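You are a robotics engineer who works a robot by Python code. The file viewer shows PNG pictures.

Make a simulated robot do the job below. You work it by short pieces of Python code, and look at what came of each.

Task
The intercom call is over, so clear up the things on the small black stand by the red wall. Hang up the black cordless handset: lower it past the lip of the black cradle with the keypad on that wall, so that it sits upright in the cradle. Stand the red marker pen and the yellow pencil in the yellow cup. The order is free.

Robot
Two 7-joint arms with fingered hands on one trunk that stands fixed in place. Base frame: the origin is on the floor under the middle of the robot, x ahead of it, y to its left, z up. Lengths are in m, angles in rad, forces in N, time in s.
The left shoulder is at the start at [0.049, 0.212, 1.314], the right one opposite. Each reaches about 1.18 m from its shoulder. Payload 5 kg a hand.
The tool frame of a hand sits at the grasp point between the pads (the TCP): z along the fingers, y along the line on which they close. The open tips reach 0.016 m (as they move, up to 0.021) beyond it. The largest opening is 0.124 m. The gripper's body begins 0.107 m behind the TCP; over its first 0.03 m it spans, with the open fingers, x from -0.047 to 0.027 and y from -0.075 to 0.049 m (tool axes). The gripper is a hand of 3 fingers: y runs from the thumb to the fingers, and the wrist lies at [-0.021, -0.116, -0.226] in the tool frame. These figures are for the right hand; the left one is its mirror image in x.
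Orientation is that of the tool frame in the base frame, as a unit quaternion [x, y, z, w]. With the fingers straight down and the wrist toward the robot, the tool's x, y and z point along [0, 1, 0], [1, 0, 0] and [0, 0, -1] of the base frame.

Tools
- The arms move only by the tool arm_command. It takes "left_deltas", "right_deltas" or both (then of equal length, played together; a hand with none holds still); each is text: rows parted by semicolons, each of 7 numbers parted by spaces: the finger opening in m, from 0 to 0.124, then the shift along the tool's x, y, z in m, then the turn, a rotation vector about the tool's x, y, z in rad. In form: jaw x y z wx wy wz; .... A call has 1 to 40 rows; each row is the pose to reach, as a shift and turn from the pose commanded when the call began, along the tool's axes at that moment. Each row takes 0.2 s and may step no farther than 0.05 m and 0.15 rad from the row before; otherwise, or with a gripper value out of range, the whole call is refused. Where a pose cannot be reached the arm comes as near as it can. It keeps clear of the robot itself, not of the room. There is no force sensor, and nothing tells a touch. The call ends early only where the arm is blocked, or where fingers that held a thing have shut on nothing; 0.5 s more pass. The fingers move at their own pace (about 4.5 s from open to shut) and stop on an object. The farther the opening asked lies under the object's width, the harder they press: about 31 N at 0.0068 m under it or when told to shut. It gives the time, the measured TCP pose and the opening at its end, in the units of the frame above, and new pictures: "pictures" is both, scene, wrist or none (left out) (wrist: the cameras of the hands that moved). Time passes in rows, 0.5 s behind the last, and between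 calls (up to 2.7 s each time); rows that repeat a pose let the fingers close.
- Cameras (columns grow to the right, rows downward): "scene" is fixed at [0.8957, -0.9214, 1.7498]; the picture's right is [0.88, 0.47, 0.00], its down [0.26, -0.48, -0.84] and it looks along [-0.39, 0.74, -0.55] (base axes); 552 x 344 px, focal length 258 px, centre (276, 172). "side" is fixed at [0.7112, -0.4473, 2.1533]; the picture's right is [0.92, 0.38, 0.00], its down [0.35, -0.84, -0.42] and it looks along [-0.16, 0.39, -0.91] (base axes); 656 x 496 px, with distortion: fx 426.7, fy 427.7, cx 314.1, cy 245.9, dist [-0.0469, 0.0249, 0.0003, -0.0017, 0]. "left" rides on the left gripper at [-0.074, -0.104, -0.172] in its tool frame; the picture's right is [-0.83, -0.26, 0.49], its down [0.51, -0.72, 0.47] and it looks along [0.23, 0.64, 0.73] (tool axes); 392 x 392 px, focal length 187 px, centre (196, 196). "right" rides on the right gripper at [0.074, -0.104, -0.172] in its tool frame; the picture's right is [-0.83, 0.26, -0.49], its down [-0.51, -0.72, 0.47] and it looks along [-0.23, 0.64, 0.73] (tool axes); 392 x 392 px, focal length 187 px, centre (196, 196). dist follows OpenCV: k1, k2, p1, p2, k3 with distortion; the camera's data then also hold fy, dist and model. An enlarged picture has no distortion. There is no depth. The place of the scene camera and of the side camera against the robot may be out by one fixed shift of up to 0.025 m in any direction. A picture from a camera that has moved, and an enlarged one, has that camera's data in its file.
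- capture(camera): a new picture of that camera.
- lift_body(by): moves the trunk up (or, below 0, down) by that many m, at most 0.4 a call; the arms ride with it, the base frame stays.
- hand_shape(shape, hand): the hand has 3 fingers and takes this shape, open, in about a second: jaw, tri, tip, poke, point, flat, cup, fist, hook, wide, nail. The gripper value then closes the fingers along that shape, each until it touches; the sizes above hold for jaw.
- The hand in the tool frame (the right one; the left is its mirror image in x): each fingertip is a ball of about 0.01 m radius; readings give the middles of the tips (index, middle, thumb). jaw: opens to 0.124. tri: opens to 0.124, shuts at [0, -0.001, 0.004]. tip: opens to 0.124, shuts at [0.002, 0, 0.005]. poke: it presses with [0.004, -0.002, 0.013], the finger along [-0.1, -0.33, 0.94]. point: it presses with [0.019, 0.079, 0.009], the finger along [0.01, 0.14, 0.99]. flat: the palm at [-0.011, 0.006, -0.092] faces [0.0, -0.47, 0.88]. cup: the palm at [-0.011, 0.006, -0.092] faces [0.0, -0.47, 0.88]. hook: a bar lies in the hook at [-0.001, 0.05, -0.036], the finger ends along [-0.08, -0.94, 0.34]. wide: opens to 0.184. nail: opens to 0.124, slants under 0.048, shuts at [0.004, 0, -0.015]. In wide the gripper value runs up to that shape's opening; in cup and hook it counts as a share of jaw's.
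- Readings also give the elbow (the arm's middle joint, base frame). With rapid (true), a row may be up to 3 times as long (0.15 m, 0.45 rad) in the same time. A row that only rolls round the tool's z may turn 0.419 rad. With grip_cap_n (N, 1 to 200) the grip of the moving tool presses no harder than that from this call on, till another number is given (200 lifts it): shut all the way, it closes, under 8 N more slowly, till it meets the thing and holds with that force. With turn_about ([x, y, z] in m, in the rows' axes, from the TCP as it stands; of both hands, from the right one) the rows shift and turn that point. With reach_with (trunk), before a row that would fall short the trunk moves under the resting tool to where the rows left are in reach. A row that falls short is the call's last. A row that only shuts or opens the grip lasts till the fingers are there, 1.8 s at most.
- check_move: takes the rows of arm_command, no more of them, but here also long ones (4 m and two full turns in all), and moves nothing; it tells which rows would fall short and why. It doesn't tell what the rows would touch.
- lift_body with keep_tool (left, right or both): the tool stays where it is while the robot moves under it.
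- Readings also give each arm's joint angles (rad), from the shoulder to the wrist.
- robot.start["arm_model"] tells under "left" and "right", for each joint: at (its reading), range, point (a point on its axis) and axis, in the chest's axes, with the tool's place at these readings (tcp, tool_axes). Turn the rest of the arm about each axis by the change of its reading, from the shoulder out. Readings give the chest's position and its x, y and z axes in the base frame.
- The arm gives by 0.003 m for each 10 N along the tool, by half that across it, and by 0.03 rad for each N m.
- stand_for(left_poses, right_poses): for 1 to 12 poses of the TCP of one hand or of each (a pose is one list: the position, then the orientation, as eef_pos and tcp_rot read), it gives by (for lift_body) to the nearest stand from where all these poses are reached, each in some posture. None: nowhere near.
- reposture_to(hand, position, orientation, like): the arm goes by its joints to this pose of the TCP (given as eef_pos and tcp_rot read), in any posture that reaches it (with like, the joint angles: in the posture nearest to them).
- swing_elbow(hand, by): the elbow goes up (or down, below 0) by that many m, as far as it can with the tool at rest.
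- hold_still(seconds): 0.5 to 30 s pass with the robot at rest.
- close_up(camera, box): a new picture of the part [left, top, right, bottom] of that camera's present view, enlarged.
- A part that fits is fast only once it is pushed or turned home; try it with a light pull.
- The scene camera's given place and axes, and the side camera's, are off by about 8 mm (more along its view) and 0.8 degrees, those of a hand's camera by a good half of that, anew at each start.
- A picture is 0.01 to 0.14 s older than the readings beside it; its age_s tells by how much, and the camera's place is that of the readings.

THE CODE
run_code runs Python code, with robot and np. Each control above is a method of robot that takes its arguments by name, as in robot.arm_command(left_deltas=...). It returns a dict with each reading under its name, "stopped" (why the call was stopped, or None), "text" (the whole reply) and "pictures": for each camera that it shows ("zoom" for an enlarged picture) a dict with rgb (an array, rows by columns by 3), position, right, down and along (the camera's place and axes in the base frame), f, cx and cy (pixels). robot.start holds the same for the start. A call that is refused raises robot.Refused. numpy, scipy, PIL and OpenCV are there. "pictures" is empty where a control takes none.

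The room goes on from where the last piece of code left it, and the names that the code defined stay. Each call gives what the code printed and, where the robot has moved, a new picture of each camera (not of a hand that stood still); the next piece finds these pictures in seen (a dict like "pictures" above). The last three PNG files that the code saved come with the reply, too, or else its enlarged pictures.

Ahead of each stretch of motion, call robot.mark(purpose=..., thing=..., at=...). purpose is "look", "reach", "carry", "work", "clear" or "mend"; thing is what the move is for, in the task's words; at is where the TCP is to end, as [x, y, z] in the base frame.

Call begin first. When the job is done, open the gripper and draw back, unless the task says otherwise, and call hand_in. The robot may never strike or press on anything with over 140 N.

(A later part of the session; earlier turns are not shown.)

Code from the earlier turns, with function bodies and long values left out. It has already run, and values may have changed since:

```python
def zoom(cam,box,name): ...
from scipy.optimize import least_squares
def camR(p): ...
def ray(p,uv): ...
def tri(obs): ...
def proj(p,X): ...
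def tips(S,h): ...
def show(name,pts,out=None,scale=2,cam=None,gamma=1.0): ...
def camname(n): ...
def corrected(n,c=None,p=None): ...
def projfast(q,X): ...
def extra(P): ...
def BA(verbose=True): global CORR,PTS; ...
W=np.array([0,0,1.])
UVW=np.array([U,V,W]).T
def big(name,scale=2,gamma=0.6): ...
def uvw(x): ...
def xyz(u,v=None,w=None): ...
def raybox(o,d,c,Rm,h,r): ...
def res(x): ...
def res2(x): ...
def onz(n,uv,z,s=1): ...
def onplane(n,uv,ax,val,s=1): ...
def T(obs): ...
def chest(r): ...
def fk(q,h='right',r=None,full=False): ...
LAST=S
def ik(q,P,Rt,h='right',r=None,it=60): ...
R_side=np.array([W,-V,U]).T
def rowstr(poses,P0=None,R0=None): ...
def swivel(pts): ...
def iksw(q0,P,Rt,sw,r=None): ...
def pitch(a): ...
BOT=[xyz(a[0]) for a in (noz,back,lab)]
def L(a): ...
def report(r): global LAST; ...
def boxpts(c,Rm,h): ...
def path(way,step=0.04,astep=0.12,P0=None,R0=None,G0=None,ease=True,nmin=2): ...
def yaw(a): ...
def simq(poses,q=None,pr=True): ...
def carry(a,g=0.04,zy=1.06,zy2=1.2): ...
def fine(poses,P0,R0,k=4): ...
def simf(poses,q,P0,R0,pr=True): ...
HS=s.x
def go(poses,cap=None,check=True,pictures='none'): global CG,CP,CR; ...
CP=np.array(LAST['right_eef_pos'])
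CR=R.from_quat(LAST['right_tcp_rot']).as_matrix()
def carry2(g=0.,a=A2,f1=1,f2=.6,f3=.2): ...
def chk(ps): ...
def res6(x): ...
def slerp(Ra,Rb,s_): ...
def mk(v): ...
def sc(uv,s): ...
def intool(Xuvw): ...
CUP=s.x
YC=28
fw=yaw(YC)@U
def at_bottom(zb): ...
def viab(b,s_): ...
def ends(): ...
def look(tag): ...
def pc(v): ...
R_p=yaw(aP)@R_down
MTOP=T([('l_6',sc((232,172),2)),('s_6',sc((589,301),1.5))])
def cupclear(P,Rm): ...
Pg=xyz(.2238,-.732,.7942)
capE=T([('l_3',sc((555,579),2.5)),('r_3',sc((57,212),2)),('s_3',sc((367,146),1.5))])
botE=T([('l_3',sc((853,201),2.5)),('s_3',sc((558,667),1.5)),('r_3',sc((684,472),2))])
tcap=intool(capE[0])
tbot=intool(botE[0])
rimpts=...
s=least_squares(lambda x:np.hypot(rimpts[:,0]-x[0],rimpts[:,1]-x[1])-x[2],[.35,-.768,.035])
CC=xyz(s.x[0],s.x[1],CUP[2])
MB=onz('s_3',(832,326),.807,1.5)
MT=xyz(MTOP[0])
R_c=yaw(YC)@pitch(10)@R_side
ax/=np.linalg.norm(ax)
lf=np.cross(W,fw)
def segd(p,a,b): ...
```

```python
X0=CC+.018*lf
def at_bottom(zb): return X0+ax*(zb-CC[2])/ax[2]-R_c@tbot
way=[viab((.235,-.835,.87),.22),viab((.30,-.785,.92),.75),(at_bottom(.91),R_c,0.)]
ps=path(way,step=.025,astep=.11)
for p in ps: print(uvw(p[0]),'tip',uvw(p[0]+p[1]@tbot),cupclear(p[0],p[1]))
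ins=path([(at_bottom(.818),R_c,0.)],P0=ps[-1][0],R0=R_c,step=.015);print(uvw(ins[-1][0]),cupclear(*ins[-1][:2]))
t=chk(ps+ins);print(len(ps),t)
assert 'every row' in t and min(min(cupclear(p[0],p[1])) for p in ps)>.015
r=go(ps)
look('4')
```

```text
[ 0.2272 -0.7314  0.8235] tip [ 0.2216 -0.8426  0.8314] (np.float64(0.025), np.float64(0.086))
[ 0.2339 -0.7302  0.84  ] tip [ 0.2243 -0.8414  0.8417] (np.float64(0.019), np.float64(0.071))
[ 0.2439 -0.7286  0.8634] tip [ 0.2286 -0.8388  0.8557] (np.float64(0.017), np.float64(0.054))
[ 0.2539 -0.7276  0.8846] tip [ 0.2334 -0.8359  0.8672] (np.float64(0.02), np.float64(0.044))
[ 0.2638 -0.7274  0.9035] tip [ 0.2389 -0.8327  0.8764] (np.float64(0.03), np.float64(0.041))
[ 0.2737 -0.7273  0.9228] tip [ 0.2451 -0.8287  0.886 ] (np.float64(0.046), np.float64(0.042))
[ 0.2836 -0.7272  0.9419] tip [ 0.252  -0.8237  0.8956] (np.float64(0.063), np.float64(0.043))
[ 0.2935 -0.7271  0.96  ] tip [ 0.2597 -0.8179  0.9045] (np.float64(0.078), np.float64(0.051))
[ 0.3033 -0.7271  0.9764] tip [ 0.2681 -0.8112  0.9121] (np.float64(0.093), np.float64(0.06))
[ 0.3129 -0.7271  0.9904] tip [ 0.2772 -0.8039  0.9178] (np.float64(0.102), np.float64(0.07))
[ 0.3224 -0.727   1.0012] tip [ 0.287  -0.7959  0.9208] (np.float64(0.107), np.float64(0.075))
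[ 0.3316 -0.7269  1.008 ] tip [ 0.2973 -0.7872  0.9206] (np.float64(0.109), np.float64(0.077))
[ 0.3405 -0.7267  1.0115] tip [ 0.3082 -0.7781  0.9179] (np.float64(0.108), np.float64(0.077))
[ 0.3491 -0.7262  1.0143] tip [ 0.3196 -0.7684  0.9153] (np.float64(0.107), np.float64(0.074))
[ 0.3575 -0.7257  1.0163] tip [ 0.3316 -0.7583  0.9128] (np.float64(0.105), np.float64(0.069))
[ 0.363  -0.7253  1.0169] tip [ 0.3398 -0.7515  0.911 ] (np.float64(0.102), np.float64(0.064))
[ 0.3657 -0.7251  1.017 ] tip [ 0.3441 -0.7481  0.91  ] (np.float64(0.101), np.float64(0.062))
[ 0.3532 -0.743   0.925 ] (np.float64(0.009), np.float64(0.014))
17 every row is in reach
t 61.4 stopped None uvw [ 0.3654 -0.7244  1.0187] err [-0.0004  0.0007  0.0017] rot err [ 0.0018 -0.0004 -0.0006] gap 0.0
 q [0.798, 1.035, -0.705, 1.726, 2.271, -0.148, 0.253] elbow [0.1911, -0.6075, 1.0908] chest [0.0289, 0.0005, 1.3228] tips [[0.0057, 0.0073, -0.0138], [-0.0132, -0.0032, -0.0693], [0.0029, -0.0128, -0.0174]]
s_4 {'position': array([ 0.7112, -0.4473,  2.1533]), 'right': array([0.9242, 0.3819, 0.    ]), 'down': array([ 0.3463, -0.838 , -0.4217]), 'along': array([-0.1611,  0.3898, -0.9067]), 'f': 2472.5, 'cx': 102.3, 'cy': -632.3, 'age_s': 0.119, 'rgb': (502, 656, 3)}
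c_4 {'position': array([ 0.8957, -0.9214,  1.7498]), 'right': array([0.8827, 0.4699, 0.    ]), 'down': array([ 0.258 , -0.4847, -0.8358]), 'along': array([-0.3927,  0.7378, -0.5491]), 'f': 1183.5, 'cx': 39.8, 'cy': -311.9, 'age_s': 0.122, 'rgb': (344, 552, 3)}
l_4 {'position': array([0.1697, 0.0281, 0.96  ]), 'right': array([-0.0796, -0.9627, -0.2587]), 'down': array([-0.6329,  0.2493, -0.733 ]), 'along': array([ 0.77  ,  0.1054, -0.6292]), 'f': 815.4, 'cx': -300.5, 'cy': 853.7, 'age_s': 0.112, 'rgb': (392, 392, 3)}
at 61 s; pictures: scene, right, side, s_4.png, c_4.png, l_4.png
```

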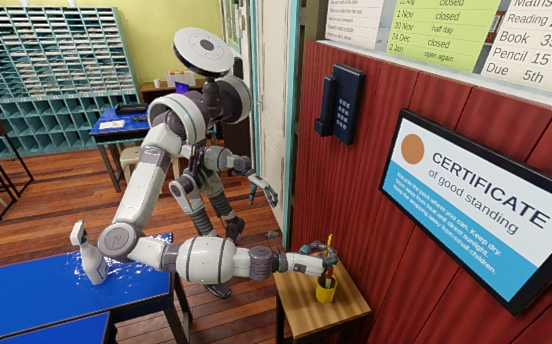

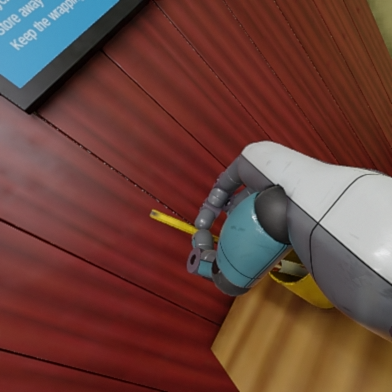

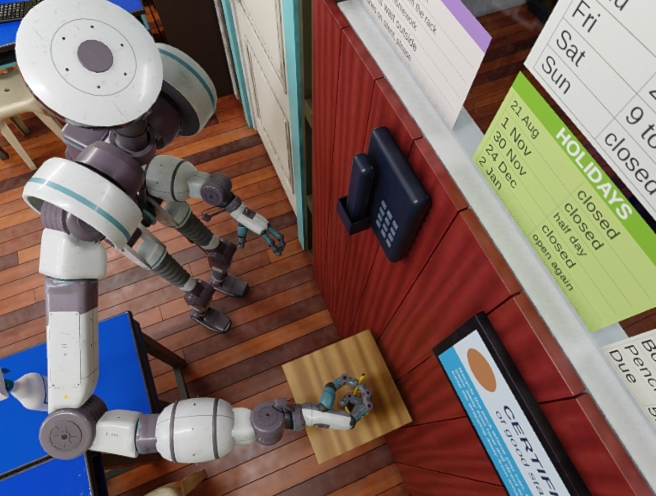

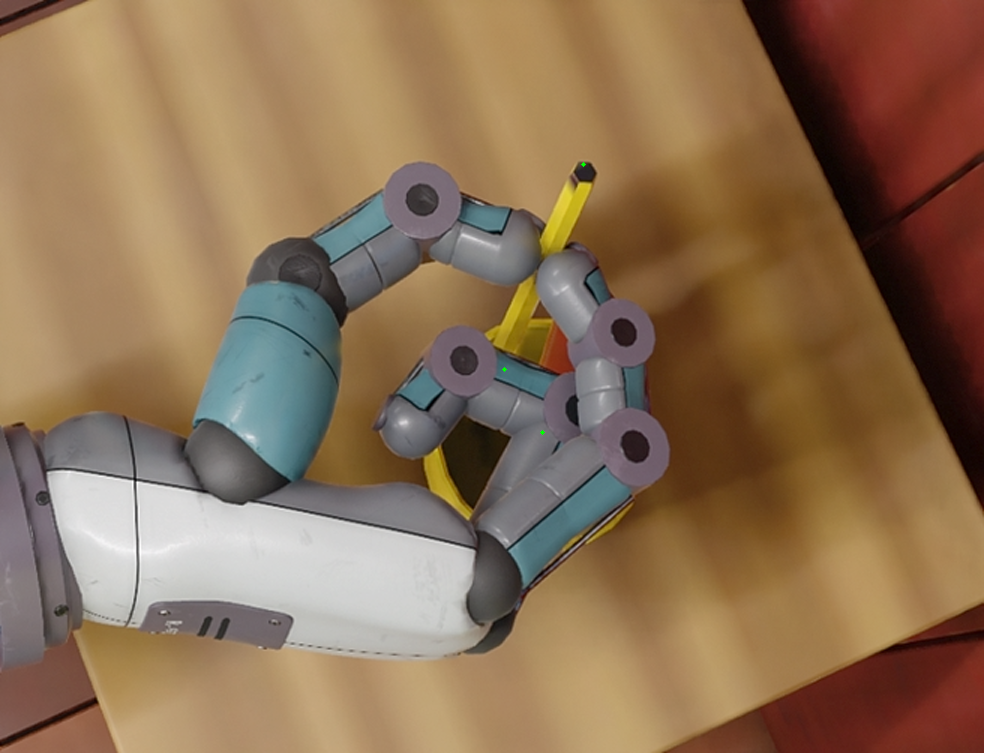

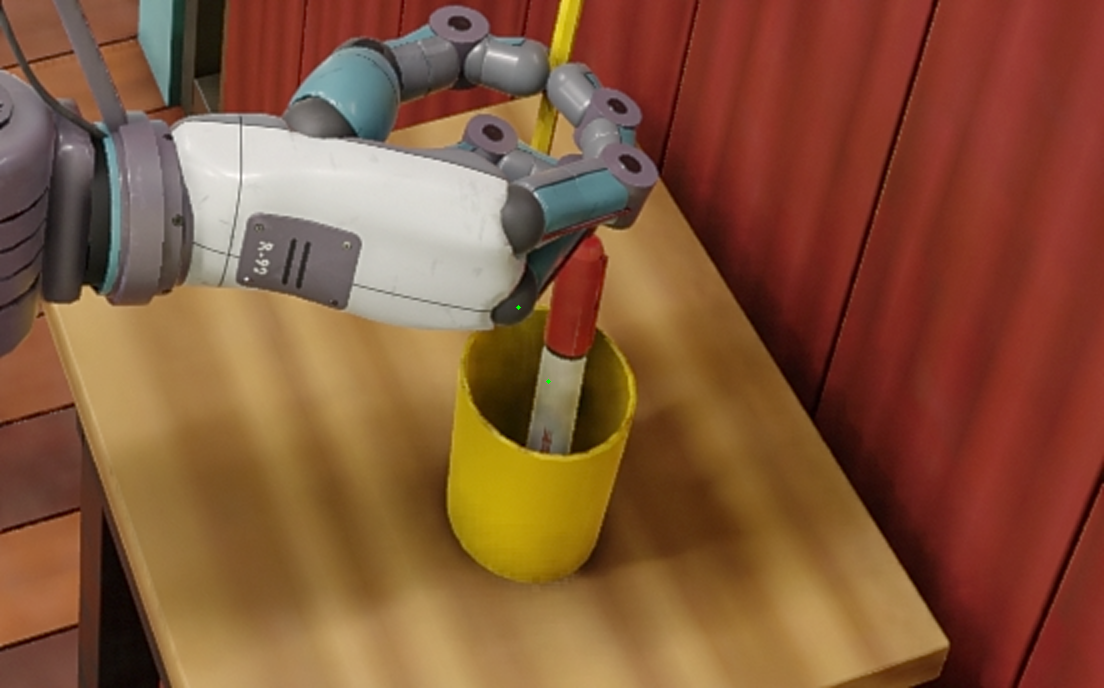

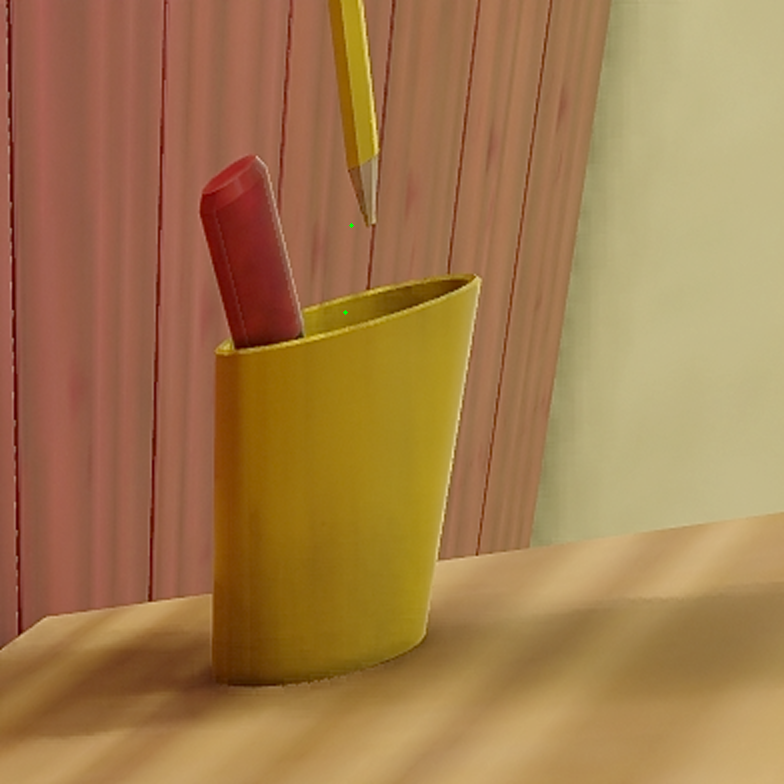

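```python
o1,d1=ray(corrected('s_4'),sc((584,172),1.5));_,d2=ray(corrected('s_4'),sc((509,342),1.5));n=np.cross(d1,d2)
o,d=ray(corrected('l_4'),sc((371,226),2));tipX=o+d*((o1-o)@n)/(d@n)
ts=np.linspace(.9,1.3,4001);top=[o1+d1*t for t in ts];top=min([p for p in top if p[2]>tipX[2]],key=lambda p:abs(np.linalg.norm(p-tipX)-.1717))
print(uvw(tipX),uvw(top),[uvw(e) for e in ends()])
ax=(top-tipX)/np.linalg.norm(top-tipX);print(uvw(ax))
for of,ol in ((0,.016),(0,.018),(.003,.018),(.005,.018),(.003,.016)):
    X0=CC+of*fw+ol*lf
    pts_=[X0+ax*(z-CC[2])/ax[2] for z in np.linspace(.818,.95,20)]
    Pn=CP+pts_[0]-tipX
    print(of,ol,'to marker %.4f'%(min(segd(p,MB,MT) for p in pts_)-.0087-.004),'to wall %.4f'%(.032-.004-max(np.linalg.norm((p-CC)[:2]) for p in pts_ if p[2]<.895)),uvw(Pn),cupclear(Pn,CR))
```

```text
[ 0.3388 -0.7489  0.91  ] [ 0.3662 -0.7168  1.0765] [array([ 0.3664, -0.715 ,  1.0787]), array([ 0.3437, -0.7472,  0.9116])]
[0.1591 0.1868 0.9694]
0 0.016 to marker 0.0080 to wall 0.0088 [ 0.3574 -0.7438  0.925 ] (np.float64(0.009), np.float64(0.013))
0 0.018 to marker 0.0095 to wall 0.0077 [ 0.3564 -0.742   0.925 ] (np.float64(0.009), np.float64(0.012))
0.003 0.018 to marker 0.0077 to wall 0.0091 [ 0.3591 -0.7406  0.925 ] (np.float64(0.009), np.float64(0.009))
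0.005 0.018 to marker 0.0065 to wall 0.0085 [ 0.3609 -0.7397  0.925 ] (np.float64(0.009), np.float64(0.007))
0.003 0.016 to marker 0.0061 to wall 0.0110 [ 0.36   -0.7424  0.925 ] (np.float64(0.009), np.float64(0.01))
at 61 s; pictures: none, as the robot has not moved
```

```python
X0=CC+.016*lf
def tipat(z): return CP+X0+ax*(z-CC[2])/ax[2]-tipX
r=go(path([(tipat(.89),CR,0.),(tipat(.817),CR,0.)],step=.018))
zoom('side',[310,355,395,440],'s_5');big('s_5',1.5,.8)
robot.mark(purpose='clear',thing='yellow pencil',at=L(xyz(.22,-.78,1.03)))
r=go([(CP,CR,.03)])
zoom('left',[265,0,355,90],'l_6');big('l_6',2,.7)
zoom('side',[310,355,395,440],'s_6');big('s_6',1.5,.8)
```

```text
t 63.3 stopped None uvw [ 0.356  -0.744   0.9239] err [-0.0013 -0.     -0.0001] rot err [ 0.0031 -0.0019  0.0014] gap 0.0
 q [0.632, 0.845, -0.492, 1.543, 2.304, -0.321, 0.007] elbow [0.175, -0.5556, 1.0101] chest [0.0288, 0.0004, 1.3232] tips [[0.0057, 0.0073, -0.0138], [-0.0132, -0.0032, -0.0693], [0.0029, -0.0128, -0.0174]]
s_5 {'position': array([ 0.7112, -0.4473,  2.1533]), 'right': array([0.9242, 0.3819, 0.    ]), 'down': array([ 0.3463, -0.838 , -0.4217]), 'along': array([-0.1611,  0.3898, -0.9067]), 'f': 2472.5, 'cx': 102.3, 'cy': -632.3, 'age_s': 0.11, 'rgb': (502, 656, 3)}
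t 64.8 stopped None uvw [ 0.3561 -0.7439  0.924 ] err [-0.0011  0.0001 -0.    ] rot err [ 0.0007  0.0026 -0.0017] gap 0.0311
 q [0.632, 0.845, -0.492, 1.545, 2.304, -0.321, 0.007] elbow [0.175, -0.5556, 1.0101] chest [0.0288, 0.0005, 1.3231] tips [[0.0047, 0.0247, -0.0154], [-0.0135, -0.0043, -0.0566], [0.0026, -0.0263, -0.0168]]
l_6 {'position': array([0.1697, 0.028 , 0.96  ]), 'right': array([-0.0796, -0.9627, -0.2587]), 'down': array([-0.633 ,  0.2493, -0.7329]), 'along': array([ 0.77  ,  0.1055, -0.6292]), 'f': 815.4, 'cx': -300.5, 'cy': 853.7, 'age_s': 0.109, 'rgb': (392, 392, 3)}
s_6 {'position': array([ 0.7112, -0.4473,  2.1533]), 'right': array([0.9242, 0.3819, 0.    ]), 'down': array([ 0.3463, -0.838 , -0.4217]), 'along': array([-0.1611,  0.3898, -0.9067]), 'f': 2472.5, 'cx': 102.3, 'cy': -632.3, 'age_s': 0.116, 'rgb': (502, 656, 3)}
at 65 s; pictures: scene, right, side, s_5.png, l_6.png, s_6.png
```

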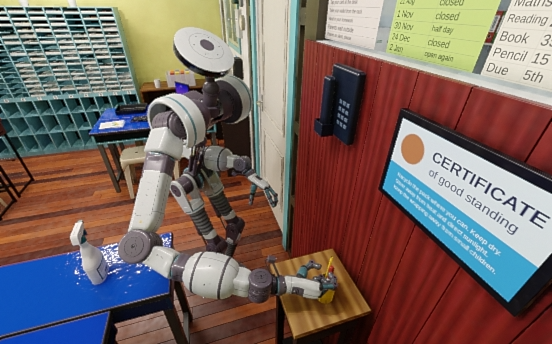

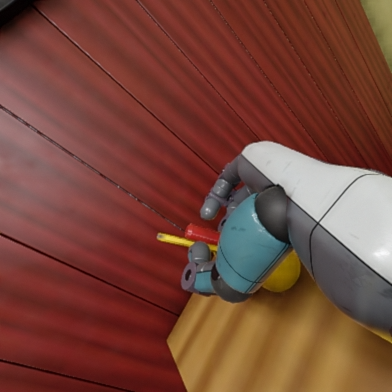

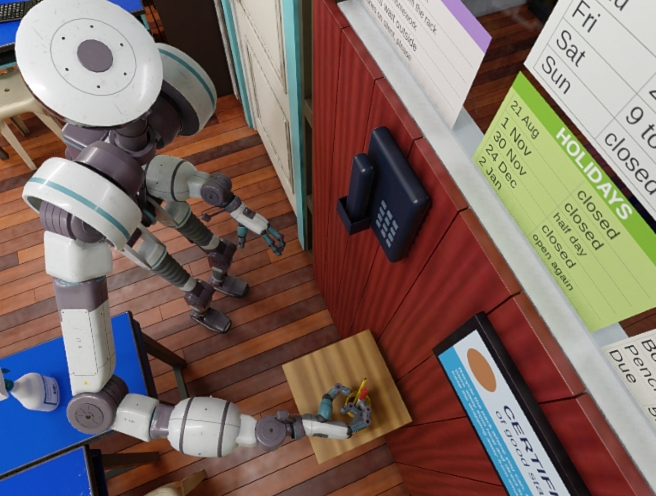

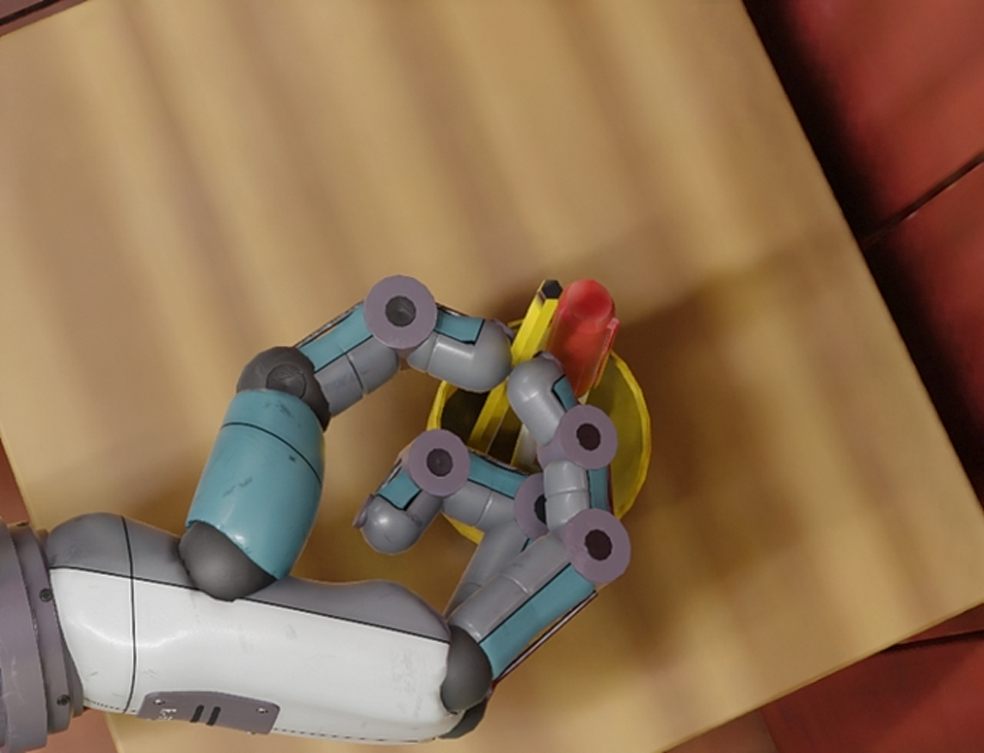

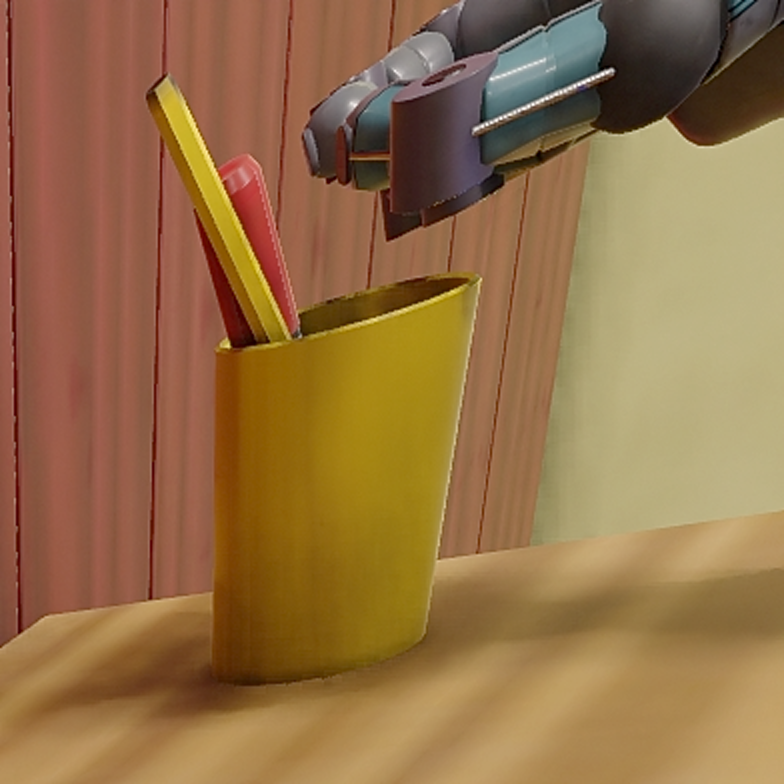

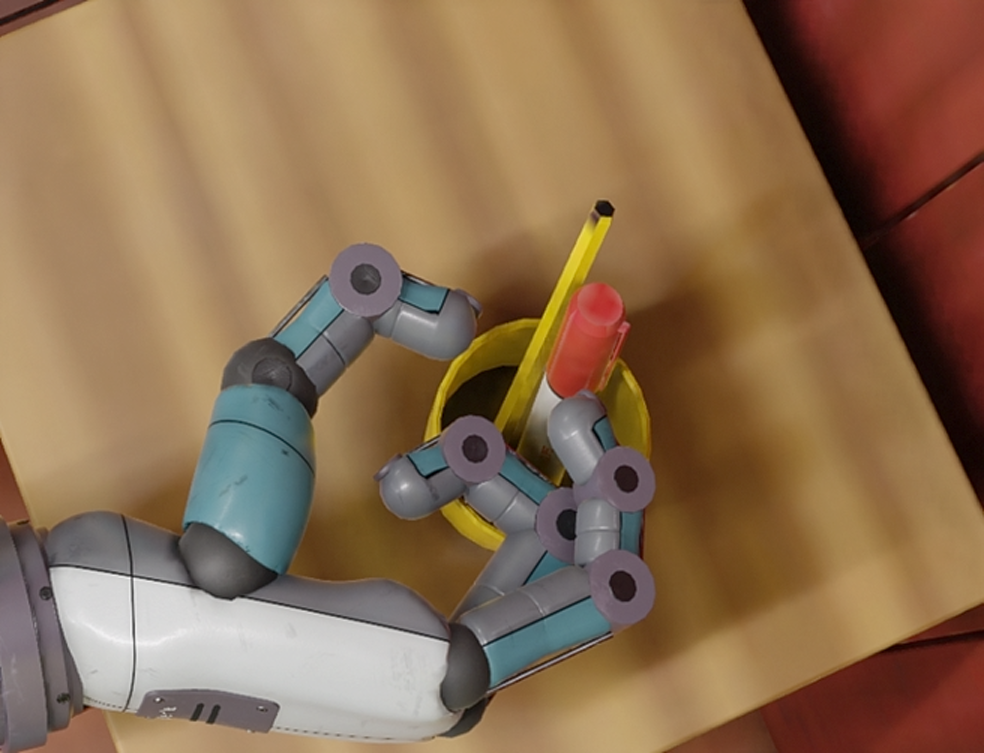

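```python
way=[(CP-.04*fw+[0,0,.02],CR,.04),(xyz(.23,-.78,1.05),CR,.124)]
ps=path(way,step=.02)
ps=[(p[0],p[1],.124 if i>=2 else .04) for i,p in enumerate(ps)]
q=simf(ps,np.array(LAST['right_joint angles']),CP,CR,False);el=fk(q,full=True)[2][3];dist=min(np.linalg.norm(el-b) for b in BOT);print(len(ps),el,dist)
assert dist>.16
robot.mark(purpose='clear',thing='yellow pencil',at=L(ps[-1][0]))
r=go(ps,cap=200)
zoom('scene',[290,240,365,315],'c_e1');big('c_e1',1.5,.8)
zoom('scene',[295,60,380,150],'c_e2');big('c_e2',1.5,.6)
zoom('side',[310,355,395,440],'s_e1');big('s_e1',1.5,.7)
```

```text
12 [ 0.1018 -0.6406  1.1093] 0.20539474592697424
t 67.7 stopped None uvw [ 0.2312 -0.7797  1.0488] err [ 0.0012  0.0003 -0.0012] rot err [ 0.0007  0.0026 -0.0017] gap 0.1112
 q [0.419, 1.114, -0.211, 1.717, 2.409, -0.407, 0.124] elbow [0.1005, -0.6351, 1.1024] chest [0.0291, -0.0005, 1.3223] tips [[-0.0003, 0.0706, 0.0032], [-0.0135, -0.0043, -0.0566], [0.0002, -0.072, 0.0016]]
c_e1 {'position': array([ 0.8957, -0.9214,  1.7498]), 'right': array([0.8827, 0.4699, 0.    ]), 'down': array([ 0.258 , -0.4847, -0.8358]), 'along': array([-0.3927,  0.7378, -0.5491]), 'f': 1183.5, 'cx': 39.8, 'cy': -311.9, 'age_s': 0.107, 'rgb': (344, 552, 3)}
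c_e2 {'position': array([ 0.8957, -0.9214,  1.7498]), 'right': array([0.8827, 0.4699, 0.    ]), 'down': array([ 0.258 , -0.4847, -0.8358]), 'along': array([-0.3927,  0.7378, -0.5491]), 'f': 986.2, 'cx': 40.9, 'cy': 428.1, 'age_s': 0.128, 'rgb': (344, 552, 3)}
s_e1 {'position': array([ 0.7112, -0.4473,  2.1533]), 'right': array([0.9242, 0.3819, 0.    ]), 'down': array([ 0.3463, -0.838 , -0.4217]), 'along': array([-0.1611,  0.3898, -0.9067]), 'f': 2472.5, 'cx': 102.3, 'cy': -632.3, 'age_s': 0.107, 'rgb': (502, 656, 3)}
at 69 s; pictures: scene, right, side, c_e1.png, c_e2.png, s_e1.png
```

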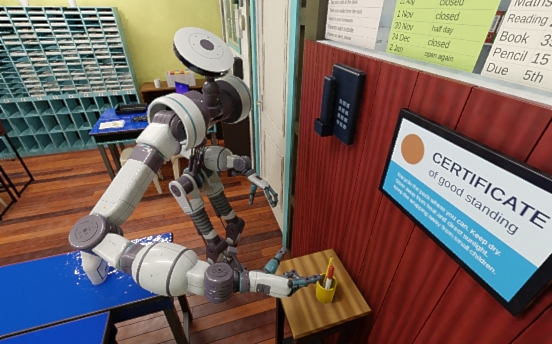

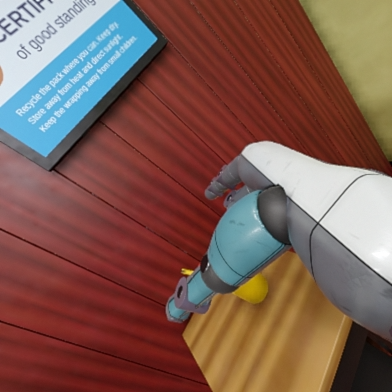

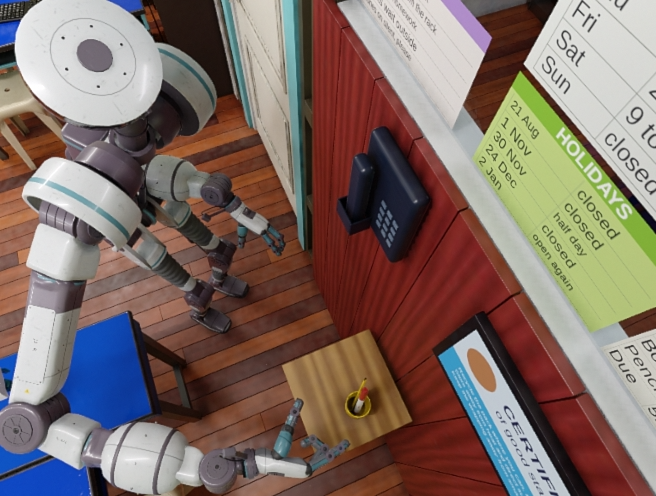

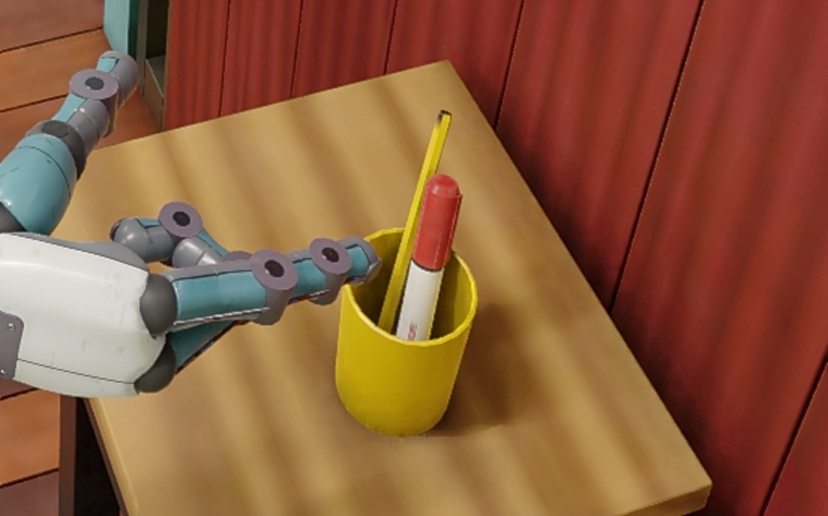

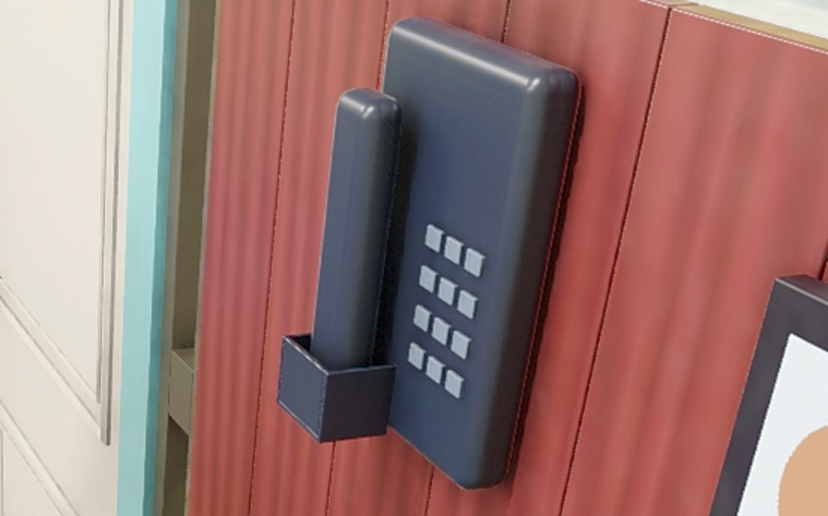

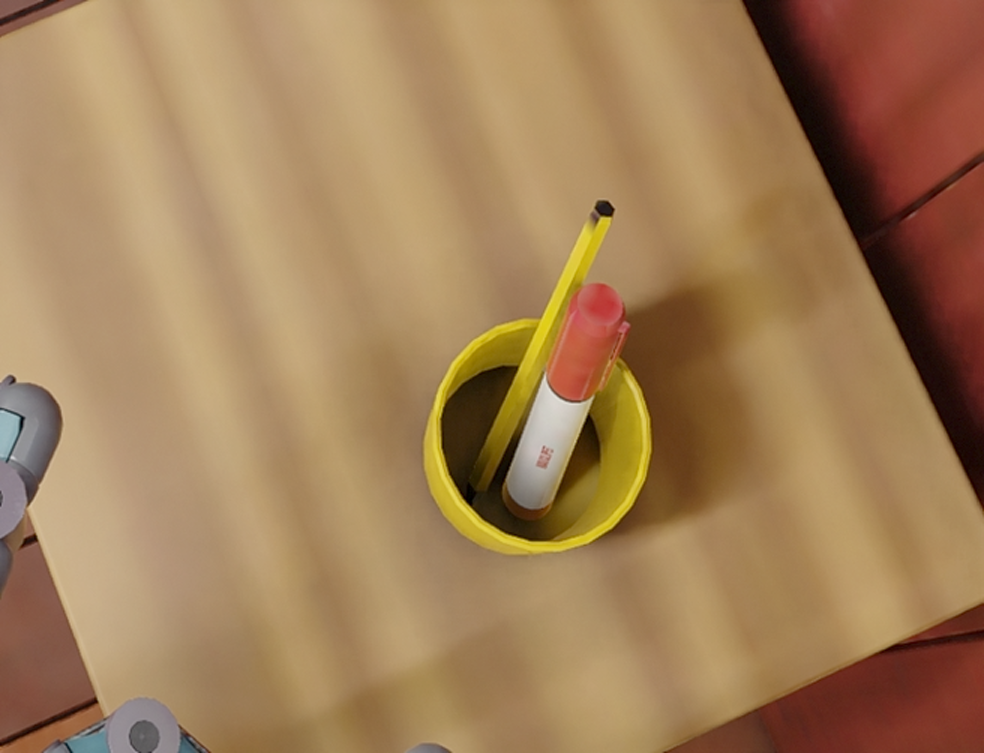

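```python
pt=T([('s_e1',sc((604,208),1.5)),('c_e1',sc((445,113),1.5))]);pb=uvw(onz('s_e1',(472,505),.803,1.5));d=pt[0]-pb;print('pencil',pt,pb,np.linalg.norm(d),np.degrees(np.arccos(d[2]/np.linalg.norm(d))))
mt=T([('s_e1',sc((600,304),1.5)),('c_e1',sc((443,183),1.5))]);mb=uvw(onz('s_e1',(527,500),.807,1.5));d=mt[0]-mb;print('marker',mt,np.linalg.norm(d),np.degrees(np.arccos(d[2]/np.linalg.norm(d))))
print('hand to pencil top',min(np.linalg.norm(uvw(t)-pt[0]) for t in tips(LAST,'right')))
zoom('side',[320,135,420,245],'s_e2');show('s_e2',boxpts(xyz(.45,-.429,1.3235+HS[5]/2),UVW,HS[3:6]/2),cam=corrected('s_e2'),scale=1.5,gamma=.6)
zoom('scene',[50,210,130,295],'c_bot3')
```

```text
pencil (array([ 0.3865, -0.7184,  0.9565]), [0.0002, 0.0002]) [ 0.3286 -0.7771  0.803 ] 0.17422747499544652 28.23076098186189
marker (array([ 0.3768, -0.742 ,  0.9313]), [0.0004, 0.0004]) 0.1343562840879338 22.360353625830886
hand to pencil top 0.19386743184692617
s_e2 {'position': array([ 0.7112, -0.4473,  2.1533]), 'right': array([0.9242, 0.3819, 0.    ]), 'down': array([ 0.3463, -0.838 , -0.4217]), 'along': array([-0.1611,  0.3898, -0.9067]), 'f': 1935.9, 'cx': 72.6, 'cy': 505.5, 'age_s': 0.098, 'rgb': (502, 656, 3)}
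c_bot3 {'position': array([ 0.8957, -0.9214,  1.7498]), 'right': array([0.8827, 0.4699, 0.    ]), 'down': array([ 0.258 , -0.4847, -0.8358]), 'along': array([-0.3927,  0.7378, -0.5491]), 'f': 1044.3, 'cx': 1028.8, 'cy': -153.8, 'age_s': 0.127, 'rgb': (344, 552, 3)}
at 71 s; pictures: s_e2.png, c_bot3.png
```

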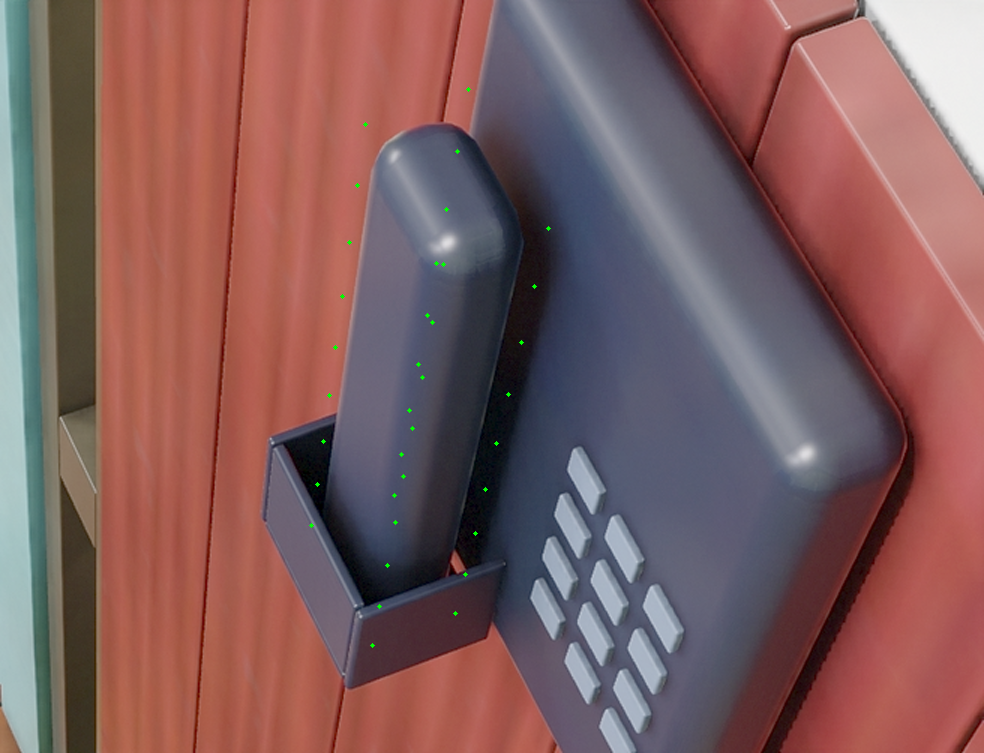

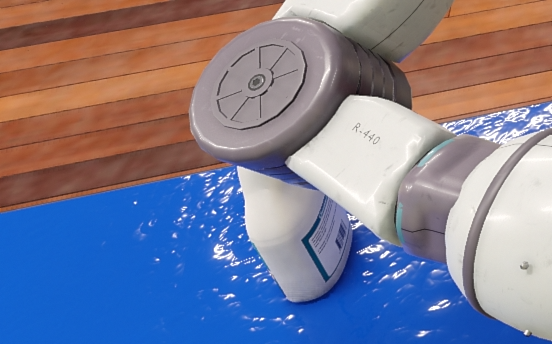

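Request:
hand_in()

```text
Handed in.
```

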